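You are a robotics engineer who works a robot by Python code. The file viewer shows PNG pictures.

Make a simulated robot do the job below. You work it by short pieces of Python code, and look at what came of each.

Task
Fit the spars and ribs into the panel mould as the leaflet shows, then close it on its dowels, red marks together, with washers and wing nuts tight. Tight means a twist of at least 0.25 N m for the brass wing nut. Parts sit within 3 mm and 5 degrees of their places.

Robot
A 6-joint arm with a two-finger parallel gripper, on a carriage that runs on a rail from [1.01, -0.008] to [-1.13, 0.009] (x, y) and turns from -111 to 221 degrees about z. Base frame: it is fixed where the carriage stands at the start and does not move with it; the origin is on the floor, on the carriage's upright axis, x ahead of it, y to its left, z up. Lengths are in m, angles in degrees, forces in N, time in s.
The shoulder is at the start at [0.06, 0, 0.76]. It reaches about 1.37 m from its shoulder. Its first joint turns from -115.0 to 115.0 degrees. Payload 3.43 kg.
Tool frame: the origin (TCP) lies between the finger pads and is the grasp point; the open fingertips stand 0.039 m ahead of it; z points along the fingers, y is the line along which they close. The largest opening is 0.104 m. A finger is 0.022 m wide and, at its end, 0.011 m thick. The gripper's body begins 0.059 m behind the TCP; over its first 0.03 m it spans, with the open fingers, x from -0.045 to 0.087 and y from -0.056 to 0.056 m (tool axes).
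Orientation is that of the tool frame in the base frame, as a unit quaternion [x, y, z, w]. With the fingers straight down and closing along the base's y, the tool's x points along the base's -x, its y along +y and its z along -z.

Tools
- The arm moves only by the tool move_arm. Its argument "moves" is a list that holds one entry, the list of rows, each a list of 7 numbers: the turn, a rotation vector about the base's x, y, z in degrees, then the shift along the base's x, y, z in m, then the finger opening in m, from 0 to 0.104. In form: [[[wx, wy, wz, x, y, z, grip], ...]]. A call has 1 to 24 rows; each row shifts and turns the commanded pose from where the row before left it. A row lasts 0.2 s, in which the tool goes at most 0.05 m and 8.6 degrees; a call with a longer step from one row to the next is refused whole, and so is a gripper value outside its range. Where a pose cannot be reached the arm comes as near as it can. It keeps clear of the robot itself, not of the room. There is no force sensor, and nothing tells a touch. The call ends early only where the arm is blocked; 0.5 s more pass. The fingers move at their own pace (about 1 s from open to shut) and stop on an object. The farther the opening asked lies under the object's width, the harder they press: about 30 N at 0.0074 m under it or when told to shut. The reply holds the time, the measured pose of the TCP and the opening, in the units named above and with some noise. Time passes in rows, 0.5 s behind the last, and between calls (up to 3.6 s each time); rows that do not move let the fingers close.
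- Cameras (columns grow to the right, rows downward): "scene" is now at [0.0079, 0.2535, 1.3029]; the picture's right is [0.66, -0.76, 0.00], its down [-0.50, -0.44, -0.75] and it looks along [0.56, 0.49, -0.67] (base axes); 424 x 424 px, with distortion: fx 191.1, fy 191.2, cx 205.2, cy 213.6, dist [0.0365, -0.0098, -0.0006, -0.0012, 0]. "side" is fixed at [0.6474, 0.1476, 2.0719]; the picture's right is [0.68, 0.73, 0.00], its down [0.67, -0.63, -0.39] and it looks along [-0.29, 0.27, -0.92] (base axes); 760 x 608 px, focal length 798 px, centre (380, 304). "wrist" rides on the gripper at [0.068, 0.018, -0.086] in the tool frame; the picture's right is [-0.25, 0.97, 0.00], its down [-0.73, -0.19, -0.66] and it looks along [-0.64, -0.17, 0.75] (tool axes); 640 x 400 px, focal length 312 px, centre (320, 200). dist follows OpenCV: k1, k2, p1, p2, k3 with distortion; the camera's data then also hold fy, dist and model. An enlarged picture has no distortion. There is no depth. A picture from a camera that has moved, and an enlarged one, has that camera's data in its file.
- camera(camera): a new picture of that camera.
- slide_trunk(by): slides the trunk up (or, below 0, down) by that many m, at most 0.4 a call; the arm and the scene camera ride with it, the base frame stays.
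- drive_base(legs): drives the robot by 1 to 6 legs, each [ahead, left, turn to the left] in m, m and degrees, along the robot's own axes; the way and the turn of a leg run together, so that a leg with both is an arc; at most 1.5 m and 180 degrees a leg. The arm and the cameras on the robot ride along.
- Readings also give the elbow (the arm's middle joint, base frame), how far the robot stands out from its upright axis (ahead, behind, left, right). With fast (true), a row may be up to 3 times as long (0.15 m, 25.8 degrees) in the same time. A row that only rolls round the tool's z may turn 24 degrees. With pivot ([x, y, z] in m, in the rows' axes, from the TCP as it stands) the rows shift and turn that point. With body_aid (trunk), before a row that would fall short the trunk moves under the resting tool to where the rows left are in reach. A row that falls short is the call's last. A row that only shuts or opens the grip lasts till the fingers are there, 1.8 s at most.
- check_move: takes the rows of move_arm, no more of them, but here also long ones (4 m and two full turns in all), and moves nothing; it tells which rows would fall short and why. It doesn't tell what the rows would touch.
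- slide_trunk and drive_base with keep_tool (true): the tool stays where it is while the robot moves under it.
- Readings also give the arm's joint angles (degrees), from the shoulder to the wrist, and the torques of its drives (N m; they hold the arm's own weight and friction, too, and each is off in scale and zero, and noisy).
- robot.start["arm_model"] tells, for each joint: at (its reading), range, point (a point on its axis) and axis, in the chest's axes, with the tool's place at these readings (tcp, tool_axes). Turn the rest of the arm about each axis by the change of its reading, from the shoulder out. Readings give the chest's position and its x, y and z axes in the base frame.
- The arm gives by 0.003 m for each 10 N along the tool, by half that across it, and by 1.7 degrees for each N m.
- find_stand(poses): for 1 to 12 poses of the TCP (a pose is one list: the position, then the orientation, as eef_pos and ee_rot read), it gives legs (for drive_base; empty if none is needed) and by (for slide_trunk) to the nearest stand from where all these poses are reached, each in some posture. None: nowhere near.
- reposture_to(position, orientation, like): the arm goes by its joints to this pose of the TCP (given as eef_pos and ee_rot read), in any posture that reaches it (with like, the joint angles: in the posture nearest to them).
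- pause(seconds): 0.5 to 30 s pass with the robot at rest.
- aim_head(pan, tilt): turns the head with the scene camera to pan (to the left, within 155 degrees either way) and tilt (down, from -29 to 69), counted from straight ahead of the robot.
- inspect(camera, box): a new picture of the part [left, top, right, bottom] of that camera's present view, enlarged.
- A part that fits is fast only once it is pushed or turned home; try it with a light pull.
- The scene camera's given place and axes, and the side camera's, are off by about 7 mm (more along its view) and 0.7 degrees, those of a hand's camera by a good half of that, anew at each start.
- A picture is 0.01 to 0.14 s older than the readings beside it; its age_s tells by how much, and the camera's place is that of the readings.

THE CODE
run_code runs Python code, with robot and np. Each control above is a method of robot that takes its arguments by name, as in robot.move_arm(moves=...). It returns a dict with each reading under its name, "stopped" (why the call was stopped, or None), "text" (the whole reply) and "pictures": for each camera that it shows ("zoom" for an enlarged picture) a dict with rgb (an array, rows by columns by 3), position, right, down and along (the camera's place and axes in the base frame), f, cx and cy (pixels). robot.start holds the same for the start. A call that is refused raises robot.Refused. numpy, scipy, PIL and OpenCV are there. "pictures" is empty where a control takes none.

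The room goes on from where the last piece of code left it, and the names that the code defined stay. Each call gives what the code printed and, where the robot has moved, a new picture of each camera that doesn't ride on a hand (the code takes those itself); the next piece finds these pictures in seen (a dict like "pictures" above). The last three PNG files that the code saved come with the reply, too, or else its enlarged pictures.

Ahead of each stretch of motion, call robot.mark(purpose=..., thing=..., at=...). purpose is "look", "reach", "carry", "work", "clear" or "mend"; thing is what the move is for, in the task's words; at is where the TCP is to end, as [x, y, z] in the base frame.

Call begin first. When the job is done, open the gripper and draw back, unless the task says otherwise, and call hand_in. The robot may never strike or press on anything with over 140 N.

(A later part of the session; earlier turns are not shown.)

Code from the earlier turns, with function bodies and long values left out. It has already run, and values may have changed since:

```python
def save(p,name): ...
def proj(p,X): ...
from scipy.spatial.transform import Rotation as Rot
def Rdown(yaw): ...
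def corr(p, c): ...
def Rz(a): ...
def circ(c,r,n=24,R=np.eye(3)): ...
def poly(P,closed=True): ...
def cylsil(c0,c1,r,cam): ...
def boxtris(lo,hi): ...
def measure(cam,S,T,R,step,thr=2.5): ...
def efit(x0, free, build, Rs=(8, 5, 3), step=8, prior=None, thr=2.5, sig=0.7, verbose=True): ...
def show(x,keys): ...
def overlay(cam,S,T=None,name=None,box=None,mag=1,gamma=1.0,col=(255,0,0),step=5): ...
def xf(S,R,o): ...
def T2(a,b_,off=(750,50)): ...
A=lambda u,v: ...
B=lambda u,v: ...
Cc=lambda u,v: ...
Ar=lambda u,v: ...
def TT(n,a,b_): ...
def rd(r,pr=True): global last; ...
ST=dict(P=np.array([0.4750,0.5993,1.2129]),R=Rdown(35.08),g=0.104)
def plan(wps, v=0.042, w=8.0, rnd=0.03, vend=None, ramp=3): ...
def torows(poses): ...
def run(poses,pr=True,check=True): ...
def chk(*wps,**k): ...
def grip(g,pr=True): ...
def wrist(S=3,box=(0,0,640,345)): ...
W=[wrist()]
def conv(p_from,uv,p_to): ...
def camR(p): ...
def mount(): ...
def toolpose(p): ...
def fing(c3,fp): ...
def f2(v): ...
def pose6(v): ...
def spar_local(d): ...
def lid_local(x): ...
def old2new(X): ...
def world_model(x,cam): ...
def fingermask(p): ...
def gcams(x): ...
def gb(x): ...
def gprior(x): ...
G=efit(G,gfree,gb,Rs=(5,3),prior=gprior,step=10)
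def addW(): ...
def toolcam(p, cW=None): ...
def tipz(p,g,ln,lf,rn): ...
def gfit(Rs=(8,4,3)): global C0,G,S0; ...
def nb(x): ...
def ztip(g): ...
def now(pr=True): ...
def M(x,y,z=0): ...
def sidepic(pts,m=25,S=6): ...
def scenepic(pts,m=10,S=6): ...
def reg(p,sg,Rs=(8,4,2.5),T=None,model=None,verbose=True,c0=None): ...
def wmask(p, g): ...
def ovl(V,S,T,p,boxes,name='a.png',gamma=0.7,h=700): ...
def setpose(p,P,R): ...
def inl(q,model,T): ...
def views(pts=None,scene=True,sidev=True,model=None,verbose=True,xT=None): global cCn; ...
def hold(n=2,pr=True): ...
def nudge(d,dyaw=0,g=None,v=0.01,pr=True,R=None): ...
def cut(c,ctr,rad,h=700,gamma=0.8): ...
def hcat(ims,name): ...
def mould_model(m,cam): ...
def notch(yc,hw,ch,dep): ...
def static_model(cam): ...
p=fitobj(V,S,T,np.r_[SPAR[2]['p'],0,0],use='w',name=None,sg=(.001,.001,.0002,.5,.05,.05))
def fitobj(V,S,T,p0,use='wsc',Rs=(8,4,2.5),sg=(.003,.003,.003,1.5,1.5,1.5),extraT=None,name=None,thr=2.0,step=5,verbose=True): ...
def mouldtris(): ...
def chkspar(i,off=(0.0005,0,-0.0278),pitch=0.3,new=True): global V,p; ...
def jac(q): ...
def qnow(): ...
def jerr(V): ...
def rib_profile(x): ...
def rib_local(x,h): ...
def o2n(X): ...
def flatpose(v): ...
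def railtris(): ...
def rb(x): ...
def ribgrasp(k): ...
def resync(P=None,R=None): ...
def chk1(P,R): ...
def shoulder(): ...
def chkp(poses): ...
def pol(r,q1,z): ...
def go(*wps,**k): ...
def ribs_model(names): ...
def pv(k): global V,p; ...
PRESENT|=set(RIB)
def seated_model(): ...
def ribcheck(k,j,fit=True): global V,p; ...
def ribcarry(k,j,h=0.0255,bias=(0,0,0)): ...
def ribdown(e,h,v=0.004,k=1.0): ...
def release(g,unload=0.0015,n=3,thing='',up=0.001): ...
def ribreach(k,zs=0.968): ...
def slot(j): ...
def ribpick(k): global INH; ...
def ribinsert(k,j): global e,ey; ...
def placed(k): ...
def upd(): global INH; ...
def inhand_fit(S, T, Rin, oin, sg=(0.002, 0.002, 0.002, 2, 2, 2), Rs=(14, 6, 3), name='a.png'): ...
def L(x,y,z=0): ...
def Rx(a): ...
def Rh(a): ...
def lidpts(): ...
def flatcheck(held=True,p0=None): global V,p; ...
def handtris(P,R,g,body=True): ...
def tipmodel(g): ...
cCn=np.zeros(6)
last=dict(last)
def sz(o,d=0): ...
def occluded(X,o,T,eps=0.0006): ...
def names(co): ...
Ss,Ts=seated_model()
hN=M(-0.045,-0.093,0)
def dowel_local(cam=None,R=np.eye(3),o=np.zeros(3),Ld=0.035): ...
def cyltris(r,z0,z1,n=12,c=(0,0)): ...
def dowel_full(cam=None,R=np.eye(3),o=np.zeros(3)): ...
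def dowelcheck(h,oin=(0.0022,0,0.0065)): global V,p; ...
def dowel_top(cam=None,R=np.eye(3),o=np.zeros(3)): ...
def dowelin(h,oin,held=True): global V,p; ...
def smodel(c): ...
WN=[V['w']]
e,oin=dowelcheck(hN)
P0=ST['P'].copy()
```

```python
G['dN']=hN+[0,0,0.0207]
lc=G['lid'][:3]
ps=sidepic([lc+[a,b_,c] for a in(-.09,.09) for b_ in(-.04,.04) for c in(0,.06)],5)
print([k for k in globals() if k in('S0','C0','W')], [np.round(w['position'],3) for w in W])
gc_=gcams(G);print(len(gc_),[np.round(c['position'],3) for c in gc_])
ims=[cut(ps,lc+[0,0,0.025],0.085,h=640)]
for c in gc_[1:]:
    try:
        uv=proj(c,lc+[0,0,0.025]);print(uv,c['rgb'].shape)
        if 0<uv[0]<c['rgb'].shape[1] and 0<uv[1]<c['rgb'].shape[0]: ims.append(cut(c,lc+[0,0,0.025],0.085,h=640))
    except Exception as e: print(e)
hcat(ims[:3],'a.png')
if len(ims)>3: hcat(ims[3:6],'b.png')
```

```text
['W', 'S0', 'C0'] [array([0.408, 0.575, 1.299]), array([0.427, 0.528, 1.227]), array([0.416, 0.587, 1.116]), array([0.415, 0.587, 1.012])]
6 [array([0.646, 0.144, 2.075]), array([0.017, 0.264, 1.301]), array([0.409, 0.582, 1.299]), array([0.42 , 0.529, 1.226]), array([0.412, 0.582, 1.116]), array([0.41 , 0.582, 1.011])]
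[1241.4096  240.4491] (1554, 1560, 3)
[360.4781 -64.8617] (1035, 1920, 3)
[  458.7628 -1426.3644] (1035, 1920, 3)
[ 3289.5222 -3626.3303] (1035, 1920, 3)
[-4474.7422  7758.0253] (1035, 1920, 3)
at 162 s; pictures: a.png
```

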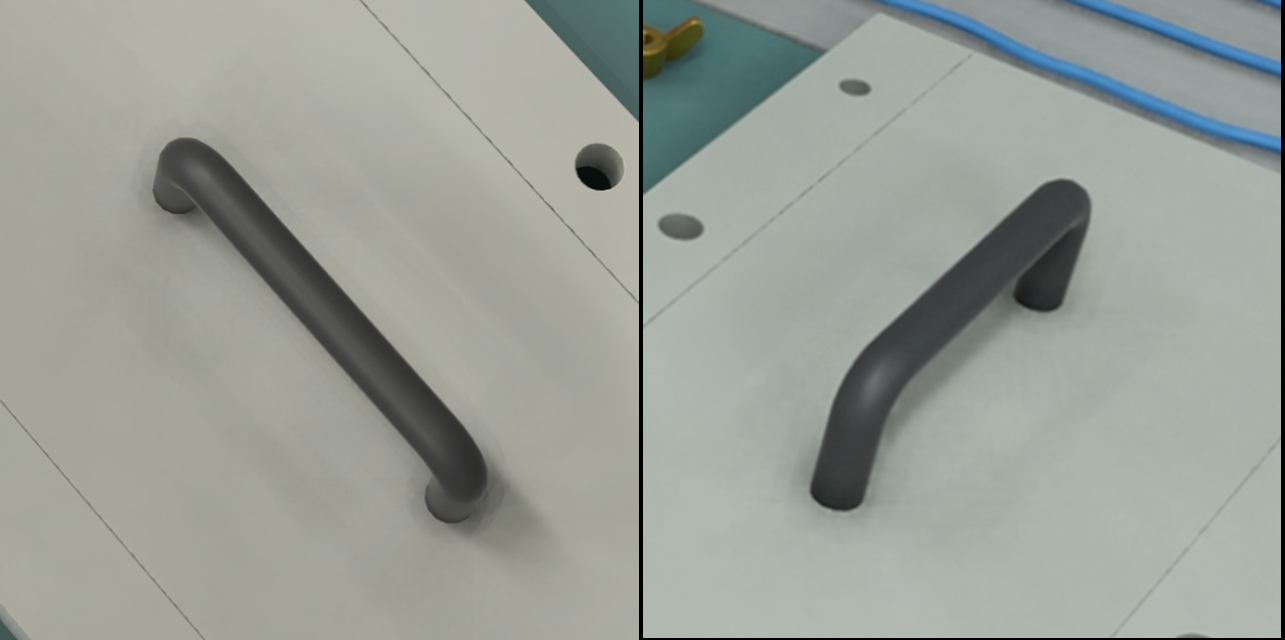

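```python
def handle_local(h,cl):
    x0,y0,hl,hz,r=h
    S=[cylsil((x0-hl+0.016,y0,hz),(x0+hl-0.016,y0,hz),r,cl)]
    for s_ in(-1,1):
        S.append(cylsil((x0+s_*hl,y0,0.002),(x0+s_*hl,y0,hz-0.016),r,cl));S.append(circ((x0+s_*hl,y0,0),r,16))
    return np.concatenate(S)
def handle_tris(h,pad=-0.0006):
    x0,y0,hl,hz,r=h
    T=[cyltris(r+pad,0,hz,8,(x0+s_*hl,y0)) for s_ in(-1,1)]
    t=cyltris(r+pad,-hl,hl,8);T.append(t[...,[2,0,1]]+[x0,y0,hz])
    return np.concatenate(T)
Rl,ol=pose6(G['lid']);cams=[ps,gc_[1]]
def bh(x):
    return [(c,xf(handle_local(x['h'],dict(position=Rl.T@(c['position']-ol))),Rl,ol),xf(handle_tris(x['h']),Rl,ol)) for c in cams]
x=efit(dict(h=np.array([0,0,0.055,0.034,0.0065])),['h'],bh,Rs=(16,10,5,3),step=4)
print(x['h'].round(5),x['_sd'])
HD=x['h']
hcat([overlay(cut(c,lc+[0,0,0.025],0.085,h=640),S,T) for c,S,T in bh(x)],'a.png')
```

```text
n [206, 92] med [0.07, 0.41]
[-0.      0.      0.0549  0.0381  0.0068] {'h': array([0.    , 0.    , 0.    , 0.0002, 0.    ])}
at 162 s; pictures: a.png
```

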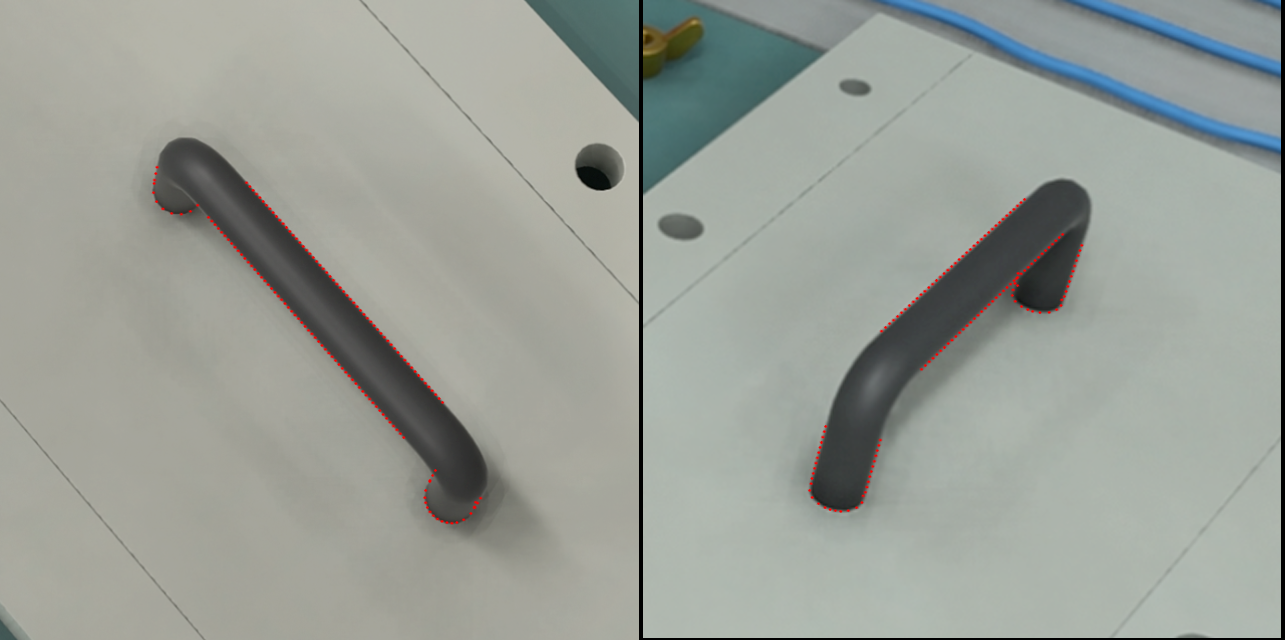

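```python
release(0.024,unload=0.0038,n=3,thing='dowel')
yl=180+G['lid'][3]
robot.mark(purpose='reach',thing='lid handle',at=[0.5197,0.4077,0.9218])
go((ST['P']+[0,0,0.062],None,0.024,0.028),((0.32,0.36,0.992),Rdown(135),0.036),((0.5202,0.4080,0.985),Rdown(yl),0.036),((0.5202,0.4080,0.960),None,0.036,0.018),rnd=0.025)
```

```text
t 163.1 rows 4 stop None cmd [0.1171 0.3181 0.9168] err mm [-1.5 -1.1  0.2] deg [-0.08  0.08 -0.16] gap 0.0243 
   q [5.9, 21.3, 0.0, 141.7, -0.2, 17.2, -53.9] tq [5.33, -37.21, 1.12, -0.57, -0.14, -0.49, 0.09] chest z 0.9338
t 167.0 rows 17 stop None cmd [0.5202 0.408  0.96  ] err mm [0.9 0.2 1.1] deg [-0.23  0.01 -0.33] gap 0.0354 
   q [16.7, 40.3, 0.0, 88.5, -0.2, 51.3, -152.0] tq [3.94, -61.59, 0.28, -8.14, -0.38, -0.62, 0.14] chest z 0.9338
at 167 s; pictures: scene, side
```

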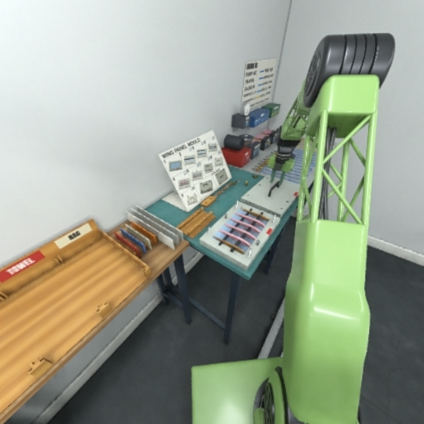

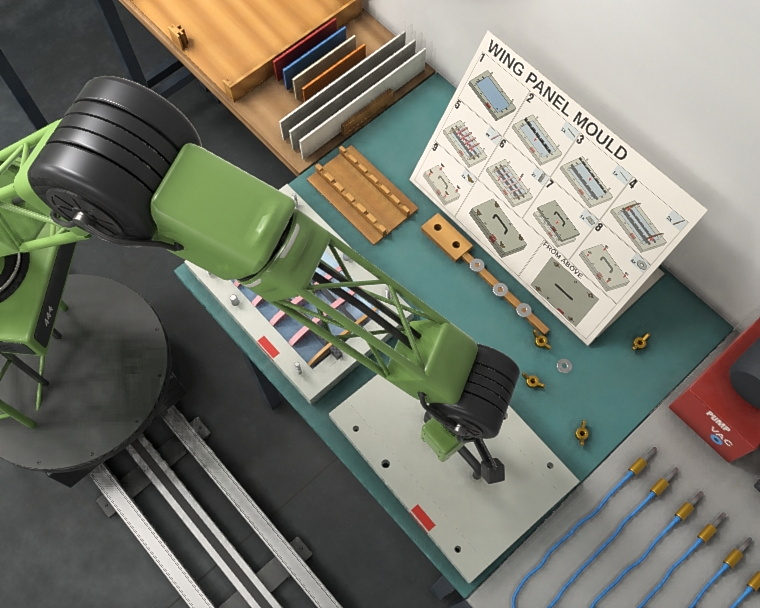

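```python
def lidS(cam,R,o):
    return np.concatenate([lid_local(G),handle_local(HD,dict(position=R.T@(cam['position']-o)))])
LT=np.concatenate([boxtris((-.1595,-.1095,-.024),(.1595,.1095,-.0003)),handle_tris(HD)])
def smodel2(c): return np.concatenate([smodel(c),xf(handle_local(HD,dict(position=Rl.T@(c['position']-ol))),Rl,ol)])
V=views([lc+[a,b_,0] for a in(-.16,.16) for b_ in(-.11,.11)],verbose=False,model=smodel2,xT=np.concatenate([Ts,xf(LT,Rl,ol)]),scene=False,sidev=False)
print('seen-cmd',((V['P']-ST['P'])*1000).round(2),Rot.from_matrix(V['R']@ST['R'].T).as_rotvec(degrees=True).round(2),'to bar',((V['P']-lc-[0,0,0.038])*1000).round(2))
overlay(V['w'],smodel2(V['w']),np.concatenate([V['w']['T'],Ts,xf(LT,Rl,ol)]),'a.png',mag=0.8)
ps=sidepic([M(a,b_,0) for a in(-.17,.17) for b_ in(-.12,.14)],5);save(ps,'b.png')
```

```text
seen-cmd [ 0.61 -0.34  2.43] [-0.23 -0.03 -0.37] to bar [ 1.13  0.01 40.7 ]
at 167 s; pictures: a.png, b.png
```

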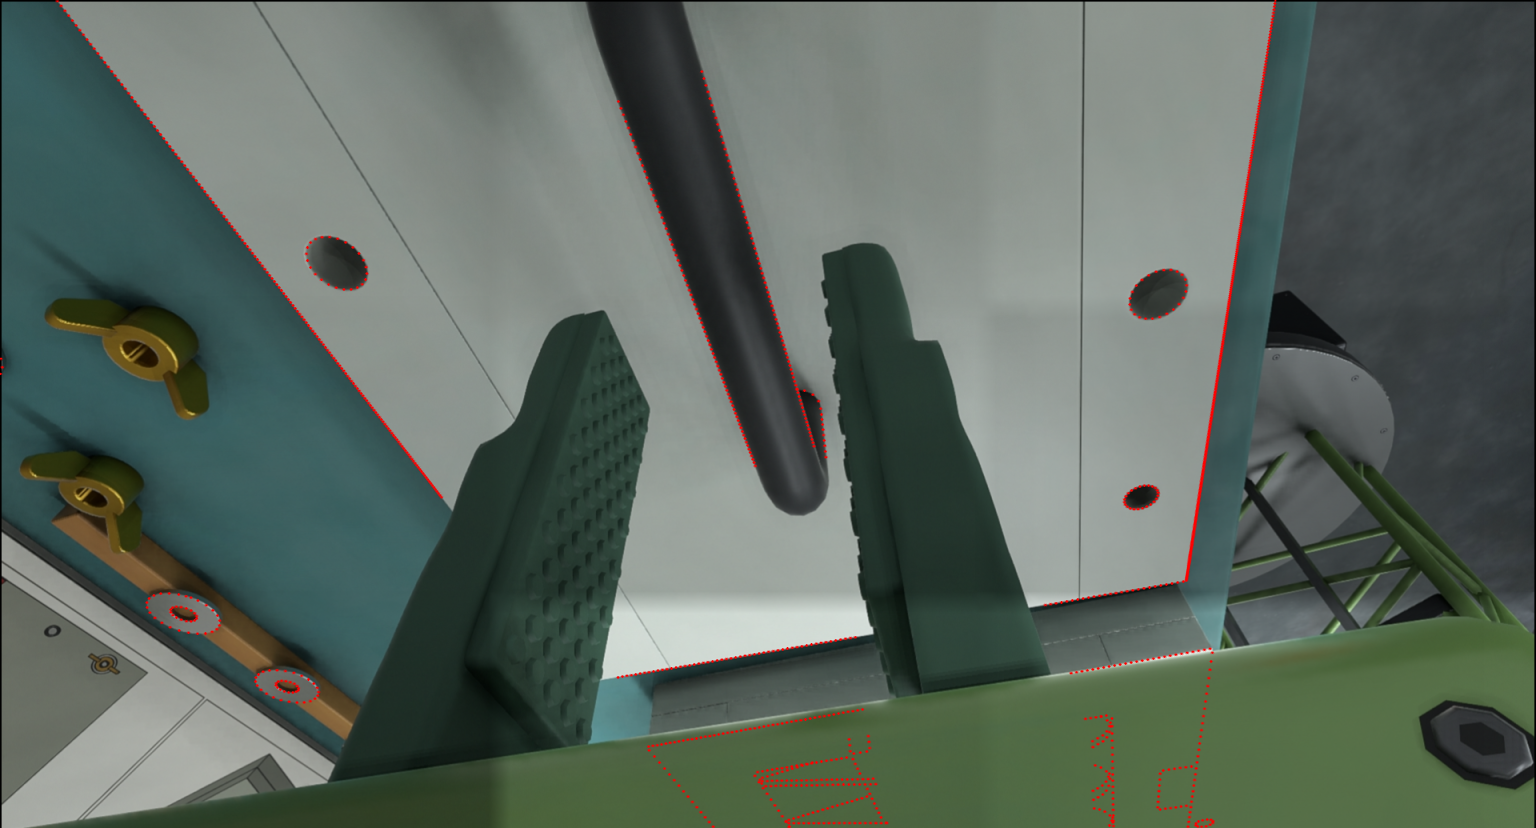

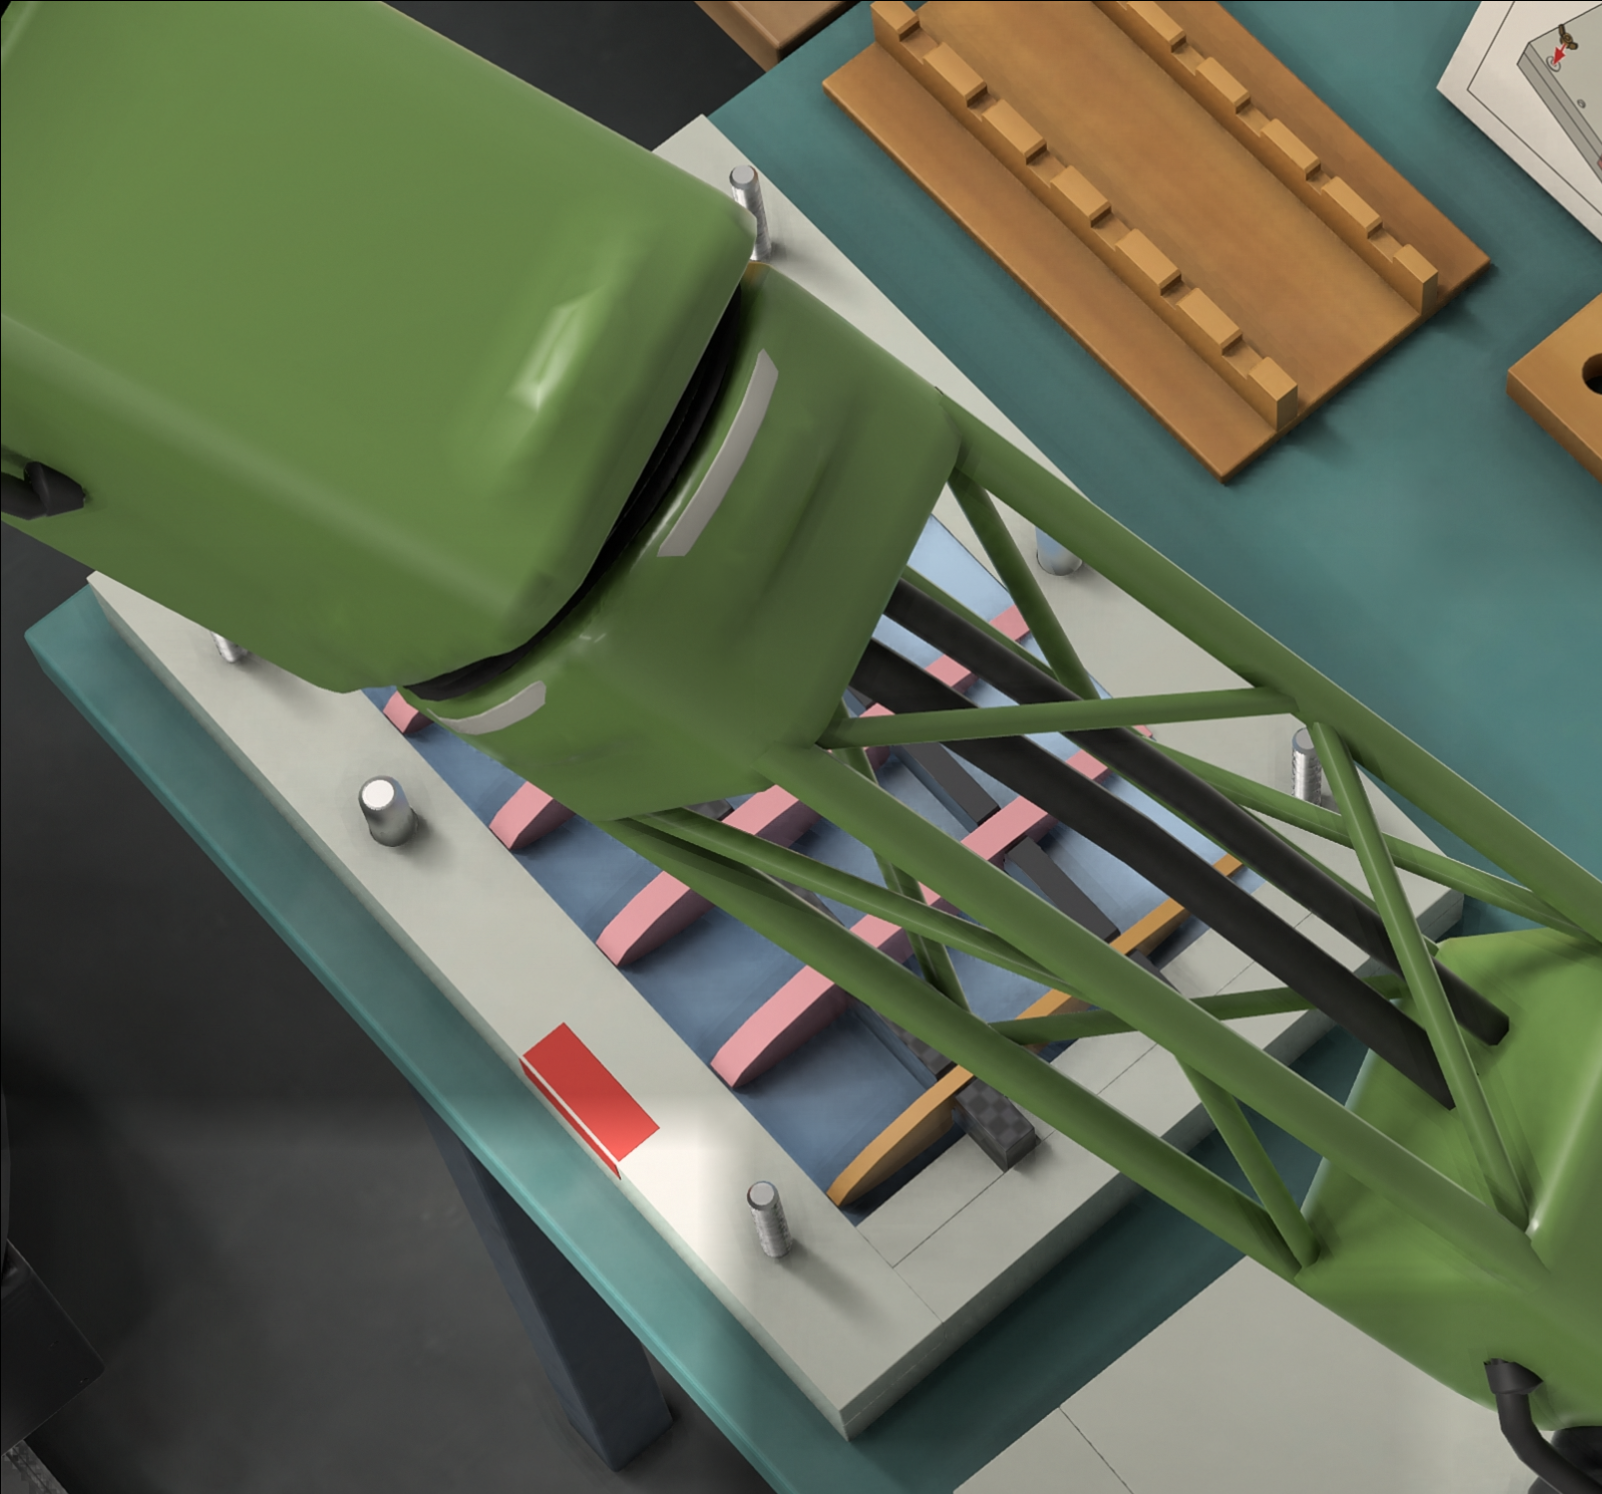

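```python
WN.append(V['w'])
go(((0.5194,0.4080,0.9225),None,0.036,0.018))
r=grip(0.0);print(r['finger_gap'])
assert 0.010<r['finger_gap']<0.016
PRESENT.discard('lid')
robot.mark(purpose='carry',thing='lid',at=[0.1617,0.4077,0.9535])
P1=ST['P'].copy()
run(plan([(P1+[0,0,0.03],None,None)],v=0.01),check=False)
```

```text
t 168.4 rows 5 stop None cmd [0.5194 0.408  0.9225] err mm [-1.3  0.2  1.1] deg [-0.23  0.01 -0.33] gap 0.0354 
   q [16.6, 42.1, 0.0, 90.3, -0.2, 47.8, -151.9] tq [4.75, -64.38, 0.78, -9.05, -0.33, -0.47, 0.02] chest z 0.9338
t 169.1 rows 1 stop None cmd [0.5194 0.408  0.9225] err mm [0.1 0.5 1.9] deg [-0.23  0.01 -0.33] gap 0.0142 
   q [16.6, 42.0, 0.0, 90.2, -0.2, 47.9, -152.0] tq [4.47, -63.33, 1.38, -8.28, -0.36, -0.49, 0.14] chest z 0.9338
0.0142
t 170.7 rows 6 stop None cmd [0.5194 0.408  0.9525] err mm [ 0.9 -0.1  1. ] deg [-0.34  0.12 -0.33] gap 0.0142 
   q [16.7, 40.6, 0.0, 89.1, -0.2, 50.5, -152.0] tq [4.35, -75.59, 0.9, -14.18, -0.38, -0.56, 0.13] chest z 0.9337
at 171 s; pictures: scene, side
```

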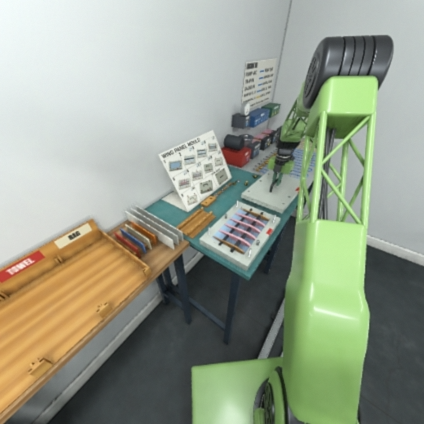

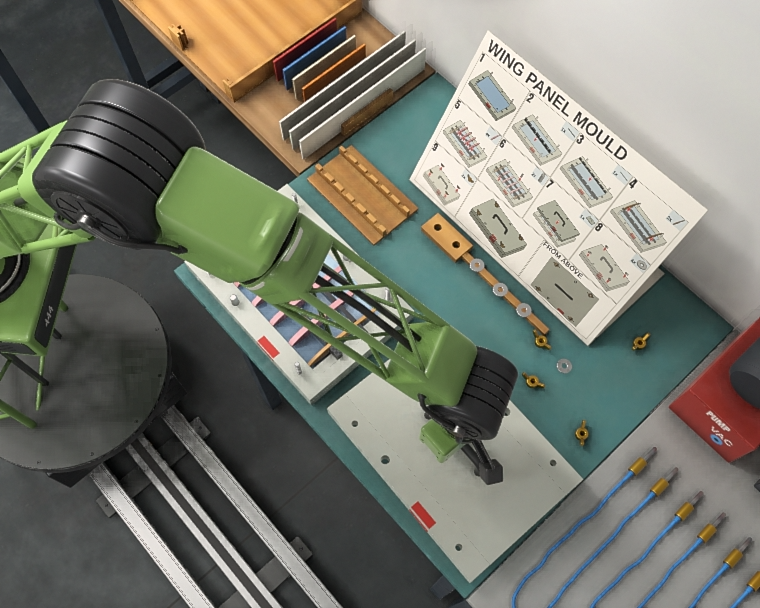

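```python
Rin0=Rdown(yl).T@Rl;oin0=np.array([0,0,0.0406])
Rin,oin=inhand_fit(lidS,LT,Rin0,oin0,sg=(.003,.003,.003,3,3,3),Rs=(30,14,6,3))
Rw=Rot.from_quat(last['ee_rot']).as_matrix()@Rin
print('in hand',oin*1000,Rot.from_matrix(Rin@Rin0.T).as_rotvec(degrees=True),'world',Rot.from_matrix(Rw).as_euler('ZYX',degrees=True))
```

```text
n [521] med [0.17]
pose [-0.0001  0.0007  0.0412 -0.1455  0.0376 -1.087 ] sd mm [0.12 0.12 0.12] [0.11 0.12 0.11] slack mm [array([ 0., -0., -0.])]
in hand [-0.0507  0.662  41.1565] [-1.0869  0.039  -0.1451] world [-2.7188  0.0692 -1.4331]
at 171 s; pictures: a.png
```

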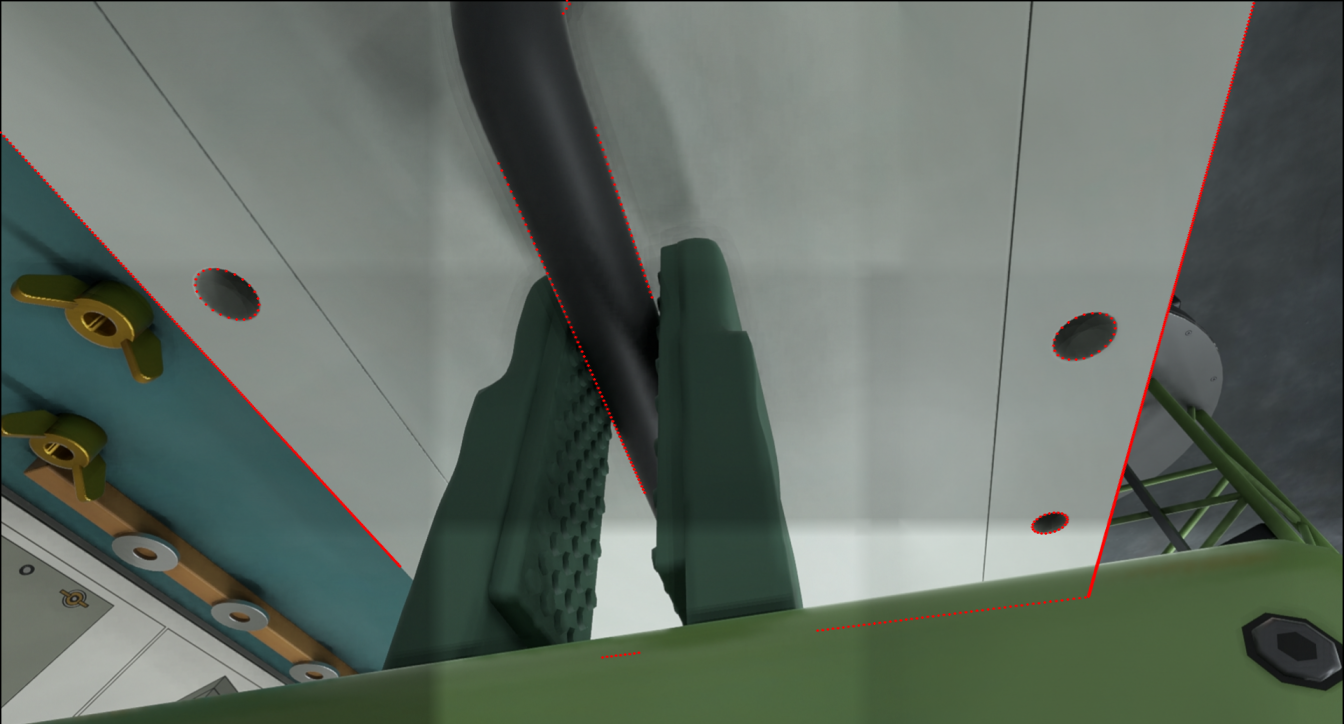

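```python
Rm_=Rz(G['yaw']);om=np.array([G['x'],G['y'],G['z']])
err=Rot.from_rotvec([-0.22,0.12,-0.28],degrees=True).as_matrix()
Rt=err.T@Rm_@Rin.T
def tcp_for(zb):  # zb: height of the lid's underside above the mould top
    return om+[0,0,zb+0.024]-(Rm_@Rin.T)@oin
Pa=tcp_for(0.041+0.02);Pb=tcp_for(0.041+0.005)+[0.0006,0.0006,-0.0005]
print(Pa,Pb)
go(((0.5194,0.408,Pa[2]+0.004),None,None,0.025),(Pa,Rt,None,0.035),(Pb,None,None,0.007),rnd=0.025,ramp=4)
```

```text
[0.1618 0.4076 1.016 ] [0.1624 0.4082 1.0005]
t 174.5 rows 18 stop None cmd [0.1624 0.4082 1.0005] err mm [ 0.  -0.4  0.6] deg [-0.16 -0.15 -0.25] gap 0.0142 
   q [1.5, 18.6, 0.0, 127.4, 1.4, 33.0, -140.6] tq [4.63, -46.84, 1.34, -10.74, -0.32, -0.64, 0.19] chest z 0.9338
at 175 s; pictures: scene, side
```

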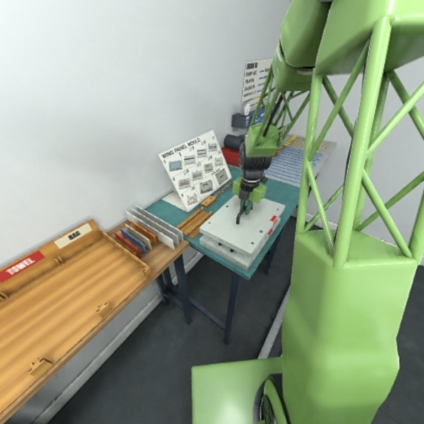

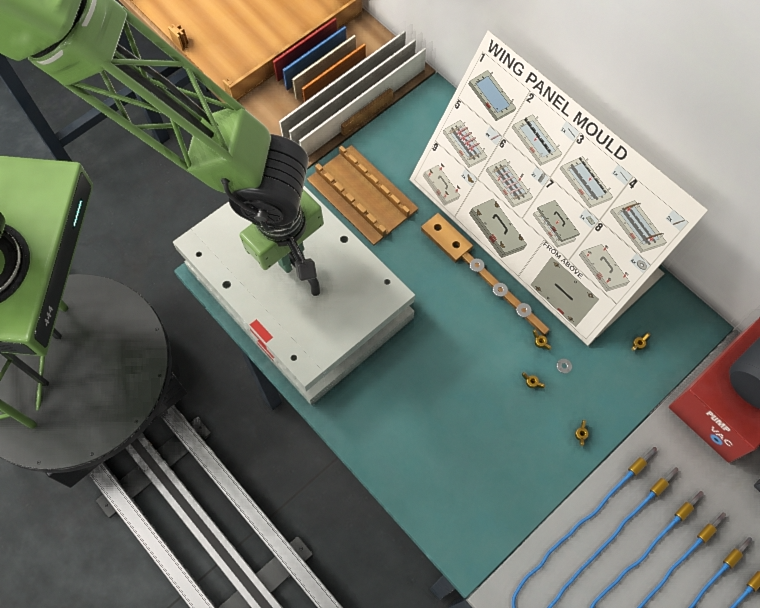

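```python
def mouldlow(cam):
    # what stays visible of the mould and the table while the lid is over it
    S=[xf(poly([(-.16,-.11,0),(.16,-.11,0),(.16,.11,0),(-.16,.11,0)]),Rm_,om)]
    for sx in(-1,1):
        for sy in(-1,1):
            S.append(np.array([[M(sx*.16,sy*.11,0),M(sx*.16,sy*.11,-0.028)]]))
    return np.concatenate(S)
def lidS2(cam,R,o):
    S=[lidS(cam,R,o),poly([(-.16,-.11,-.024),(.16,-.11,-.024),(.16,.11,-.024),(-.16,.11,-.024)])]
    for sx in(-1,1):
        for sy in(-1,1): S.append(np.array([[(sx*.16,sy*.11,0),(sx*.16,sy*.11,-0.024)]]))
    return np.concatenate(S)
LT=np.concatenate([boxtris((-.1597,-.1097,-.0237),(.1597,.1097,-.0003)),handle_tris(HD)])
def lidcheck(held=True,p0=None):
    global V,p,Rin,oin
    if held:
        Rin,oin=inhand_fit(lidS,LT,Rin,oin,sg=(.002,.002,.002,2,2,2),Rs=(14,6,3),name=None)
        P_,R_=now(False);Rw=Rot.from_matrix([Rot.from_quat(last['ee_rot']).as_matrix(),R_]).mean().as_matrix();Pw=(P_+last['eef_pos'])/2
        Rg=Rw@Rin;og=Pw+Rw@oin;p0=np.r_[og,Rot.from_matrix(Rg).as_euler('ZYX',degrees=True)]
        print('by readings: off',((og-om-[0,0,0.024])*1000).round(2),(p0[3:]-[G['yaw'],0,0]).round(2))
    Rg,og=pose6(p0)
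    pts=[M(a,b_,c) for a in(-.17,.17) for b_ in(-.12,.12) for c in(-.03,0.08)]
    P_,R_=now(False);T=handtris(P_,R_,last['finger_gap'])
    V={'s':sidepic(pts,5)};V['s']['T']=T
    global cCn
    pc=corr(scenepic(pts+[G['w4'],G['bh1']]),G['cC0'])
    V['c']=reg(pc,np.array([.001]*3+[.0015]*3),(4,3,2),np.concatenate([T,xf(LT,Rg,og),mouldtris()]),lambda c:np.concatenate([static_model(c),mouldlow(c)]),True,cCn);V['c']['T']=T
    p=fitobj(V,lidS2,LT,p0,use='sc',Rs=(8,4,2.5),sg=(.002,.002,.002,.5,.5,.5),extraT=mouldtris())
    R,o=pose6(p)
    print('by fit: off',((o-om-[0,0,0.024])*1000).round(2),(p[3:]-[G['yaw'],0,0]).round(2))
    for sx,sy in((-1,-1),(1,-1),(-1,1),(1,1)):
        print('  hole',sx,sy,((o+R@[sx*.115,sy*.093,-0.024]-M(sx*.115,sy*.093,0))*1000).round(2))
    overlay(V['s'],xf(lidS2(V['s'],R,o),R,o),np.concatenate([xf(LT,R,o),T]),'a.png',mag=0.8)
    overlay(V['c'],np.concatenate([xf(lidS2(V['c'],R,o),R,o),mouldlow(0)]),np.concatenate([xf(LT,R,o),T,mouldtris()]),'b.png',mag=1.6)
lidcheck()
```

```text
n [323] med [0.36]
pose [-0.0003  0.0017  0.0394 -0.2216  0.1005 -0.7021] sd mm [0.13 0.12 0.12] [0.12 0.12 0.12] slack mm [array([ 0.  , -0.  ,  0.01])]
by readings: off [ 0.36 -0.73 47.84] [ 0.23 -0.34 -0.64]
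n [340] med [0.2]
   reg [ 0.0004  0.0004  0.001   0.      0.0007 -0.0008] sd [0.0005 0.0004 0.0003 0.0004 0.0005 0.0005]
n [1186, 522] med [0.19, 0.26]
pose [ 0.1618  0.4057  0.9598 -0.3192 -0.3062 -1.7147] sd mm [0.1  0.09 0.11] [0.02 0.02 0.02] slack mm [array([0.11, 0.08, 0.03]), array([-0.43, -0.31, -0.12])]
by fit: off [ 0.14 -2.06 45.98] [ 0.02 -0.31 -1.71]
  hole -1 -1 [ 0.29 -2.79 48.16]
  hole 1 -1 [ 0.29 -2.69 49.39]
  hole -1 1 [ 0.24 -2.87 42.6 ]
  hole 1 1 [ 0.24 -2.77 43.83]
at 175 s; pictures: a.png, b.png
```

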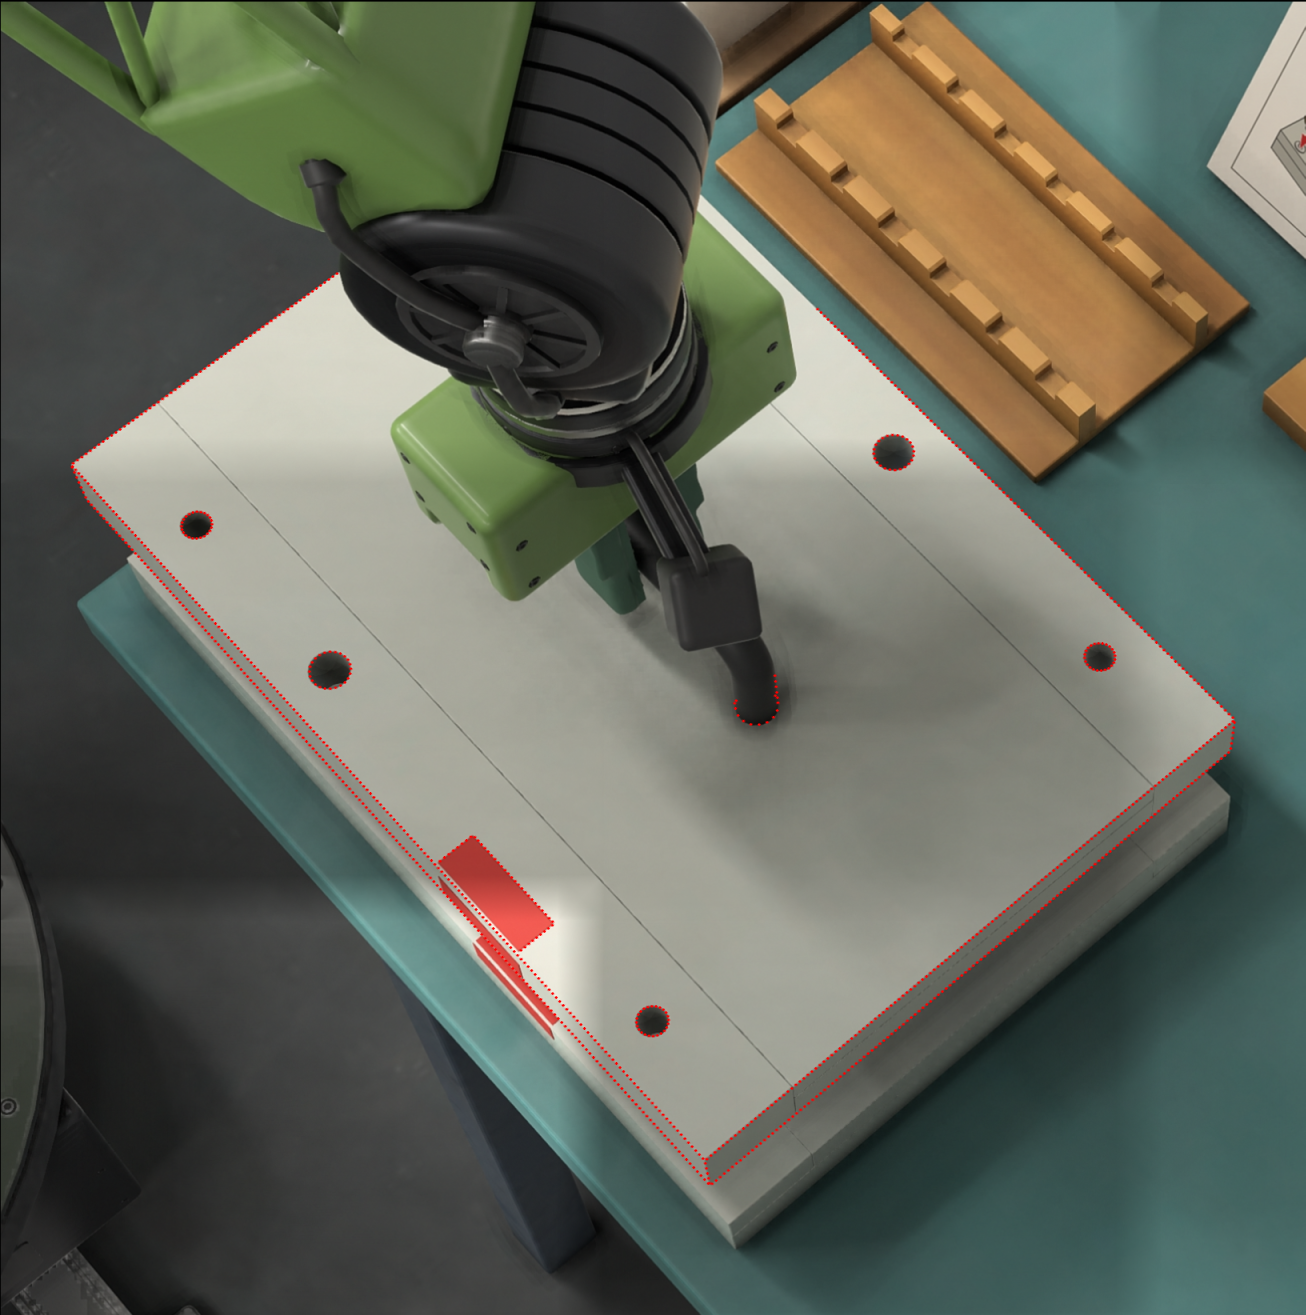

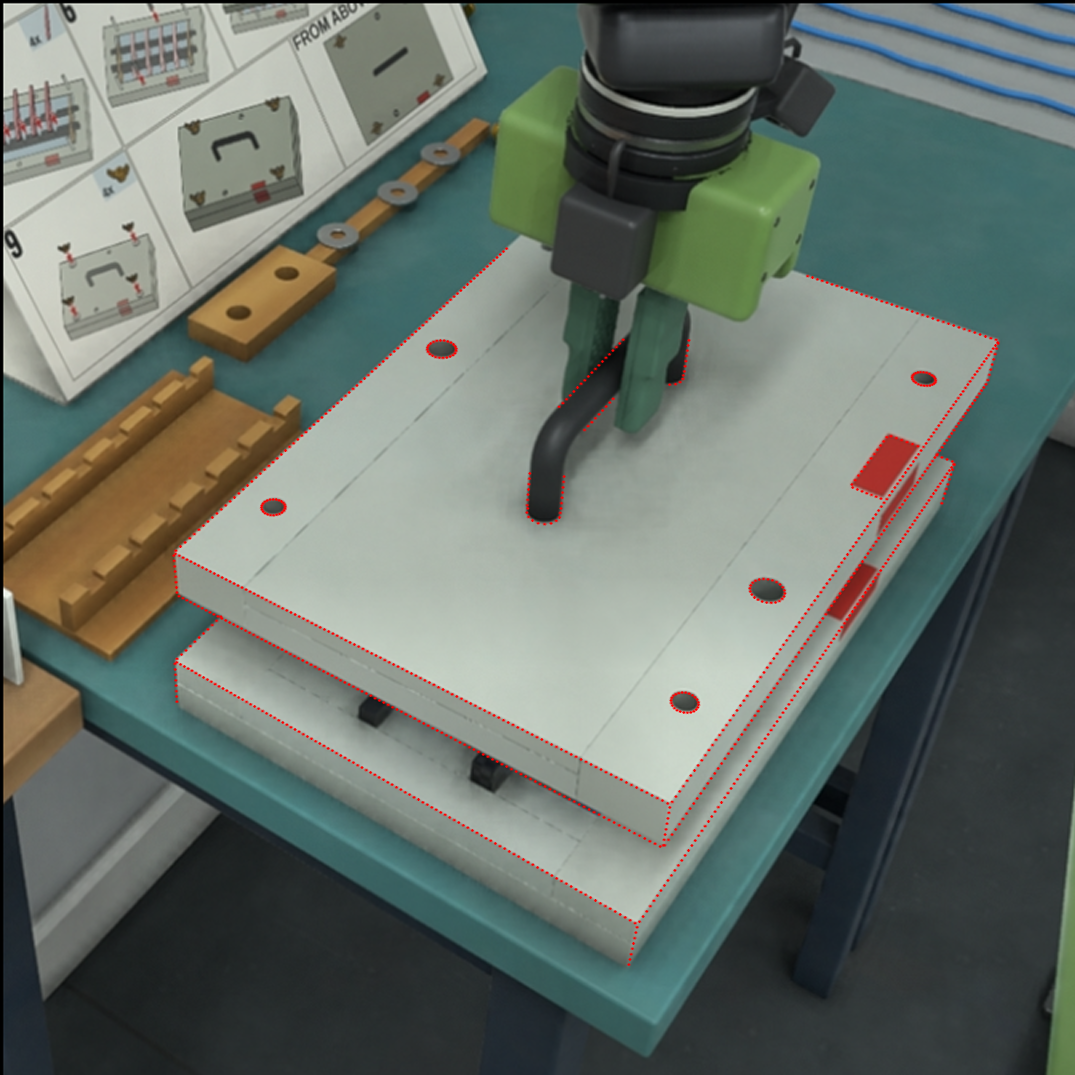

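```python
nudge([0.0,0.0021,0.0002],v=0.003)
```

```text
t 175.3 rows 3 stop None cmd [0.1624 0.4103 1.0007] err mm [-1.  -0.3  0.6] deg [-0.16 -0.15 -0.25] gap 0.0142 
   q [1.3, 18.7, 0.0, 127.2, 1.4, 33.1, -140.4] tq [4.64, -47.33, 0.79, -10.83, -0.38, -0.59, 0.12] chest z 0.9337
at 175 s; pictures: scene, side
```

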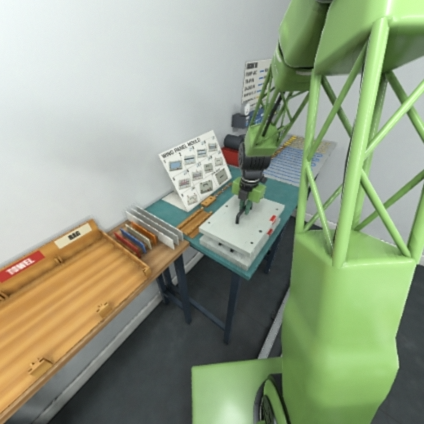

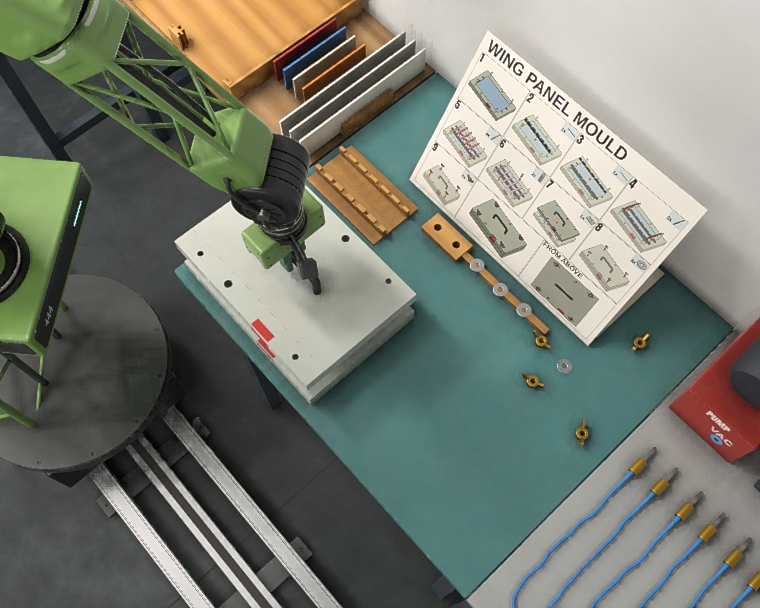

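```python
pl=p+[0,0.002,0,0,0,0]
lidcheck(False,pl)
```

```text
n [359] med [0.22]
   reg [ 0.0008  0.0006  0.001   0.0003  0.0003 -0.0011] sd [0.0004 0.0004 0.0003 0.0004 0.0005 0.0005]
n [1194, 523] med [0.18, 0.25]
pose [ 0.1622  0.4082  0.9594 -0.3275 -0.2934 -1.7273] sd mm [0.1  0.09 0.11] [0.02 0.02 0.02] slack mm [array([0.1 , 0.05, 0.04]), array([-0.39, -0.21, -0.14])]
by fit: off [ 0.49  0.5  45.5 ] [ 0.02 -0.29 -1.73]
  hole -1 -1 [ 0.62 -0.22 47.72]
  hole 1 -1 [ 0.62 -0.15 48.9 ]
  hole -1 1 [ 0.6  -0.3  42.12]
  hole 1 1 [ 0.6  -0.24 43.3 ]
at 175 s; pictures: a.png, b.png
```

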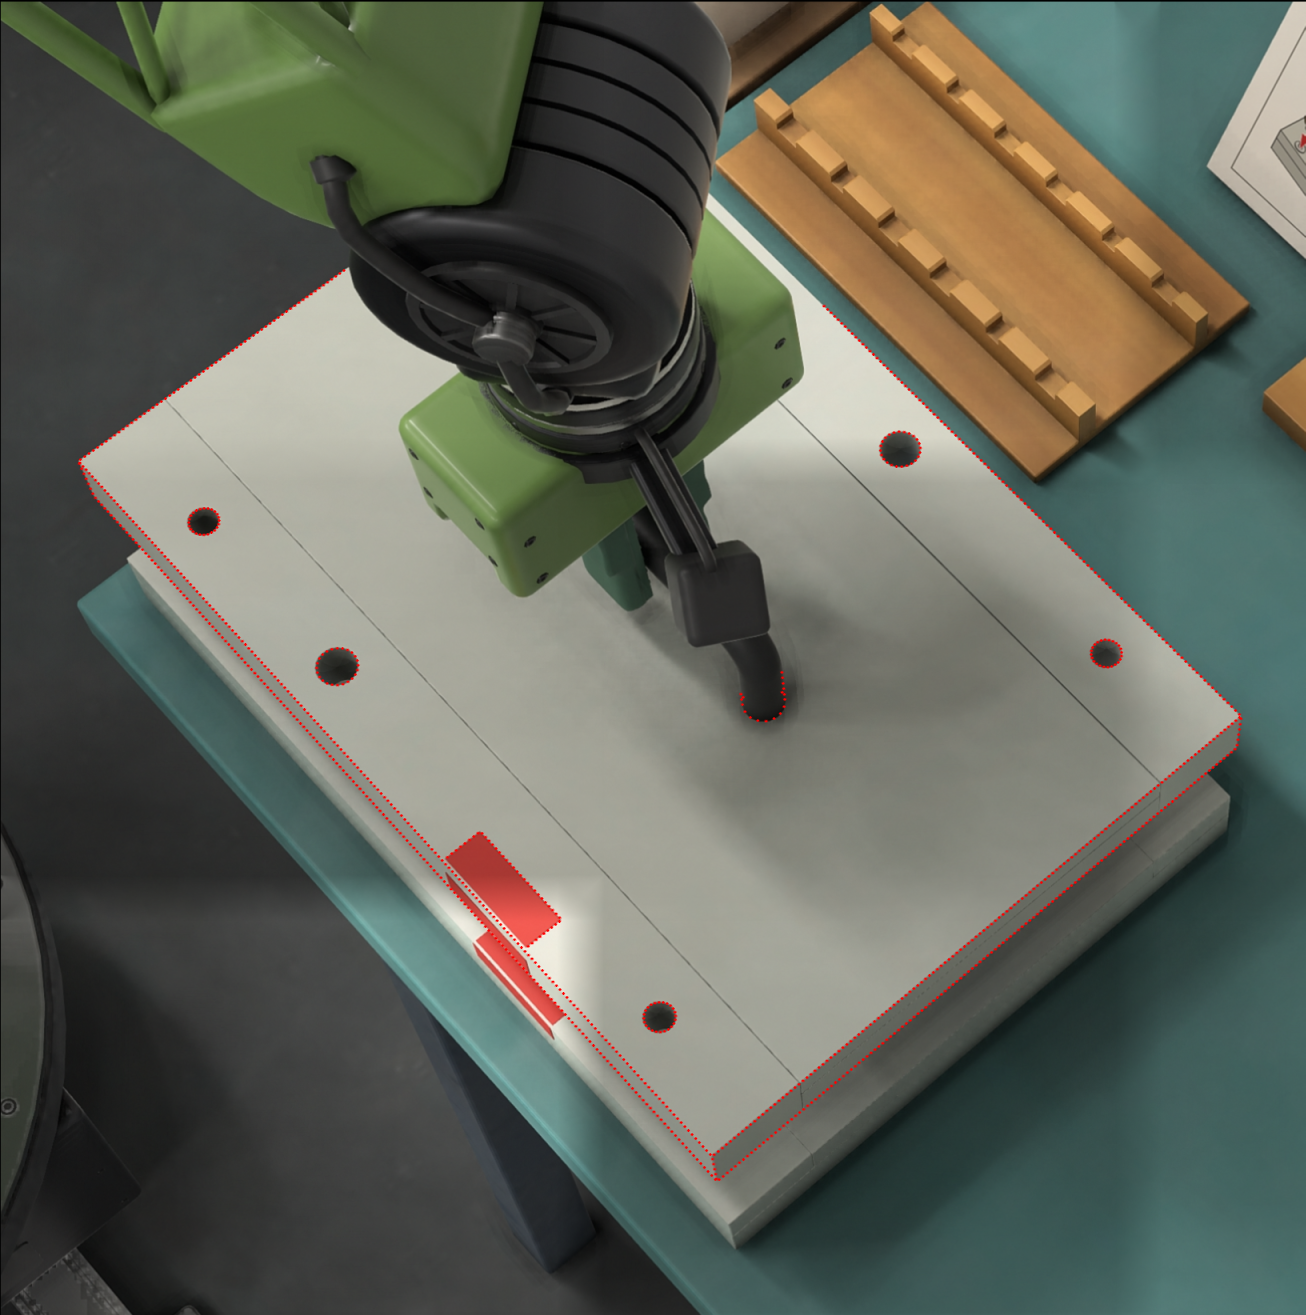

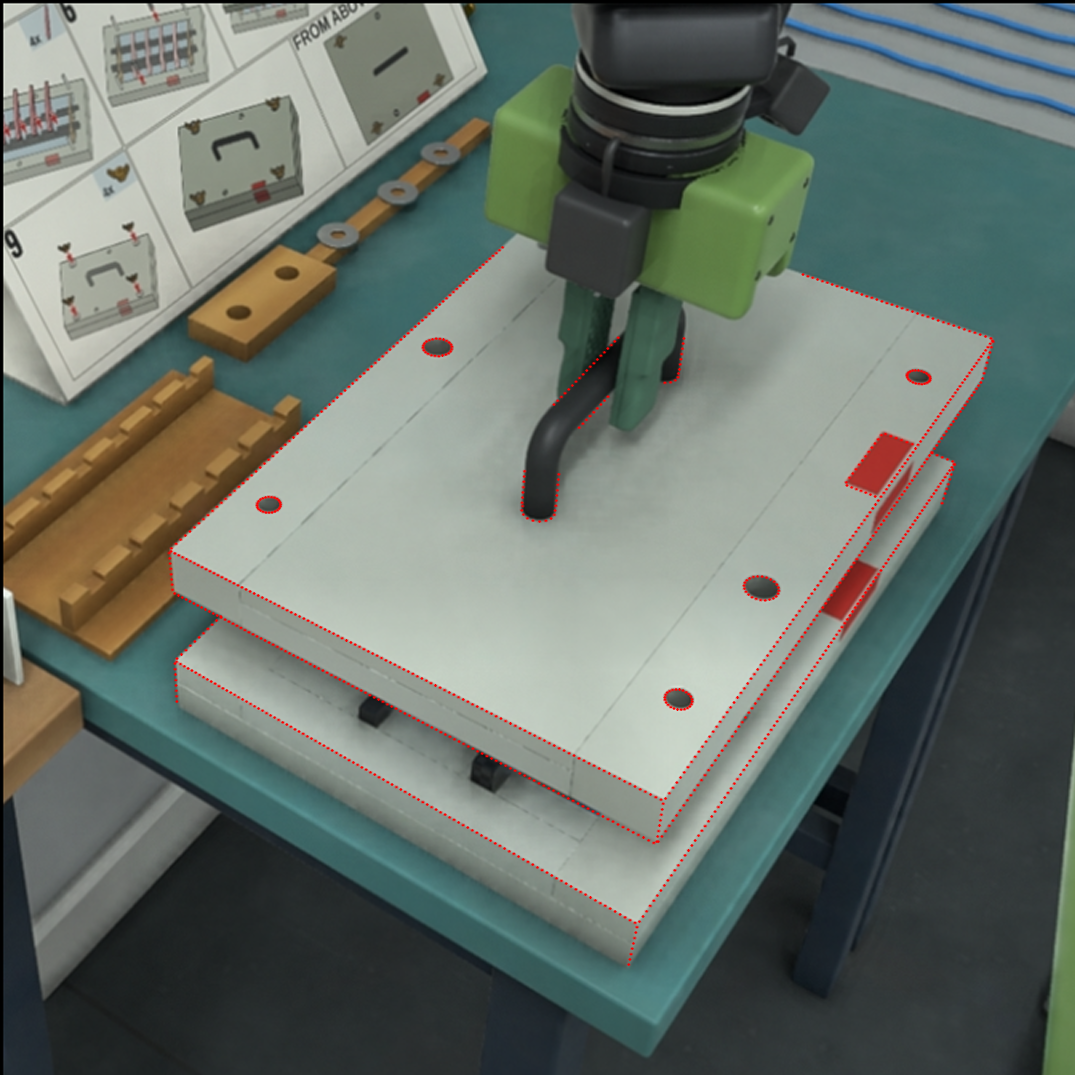

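```python
P0=ST['P'].copy()
go((P0+[-0.0003,0,-0.008],None,None,0.003),(P0+[-0.0003,-0.0002,-0.018],None,None,0.004),ramp=2)
```

```text
t 176.8 rows 7 stop None cmd [0.1621 0.4101 0.9827] err mm [0.1 0.6 1.6] deg [-0.16 -0.03 -0.25] gap 0.0142 
   q [1.4, 20.0, 0.0, 128.1, 1.6, 31.0, -140.6] tq [5.15, -48.33, 0.86, -9.93, -0.31, -0.67, 0.28] chest z 0.9337
at 177 s; pictures: scene, side
```

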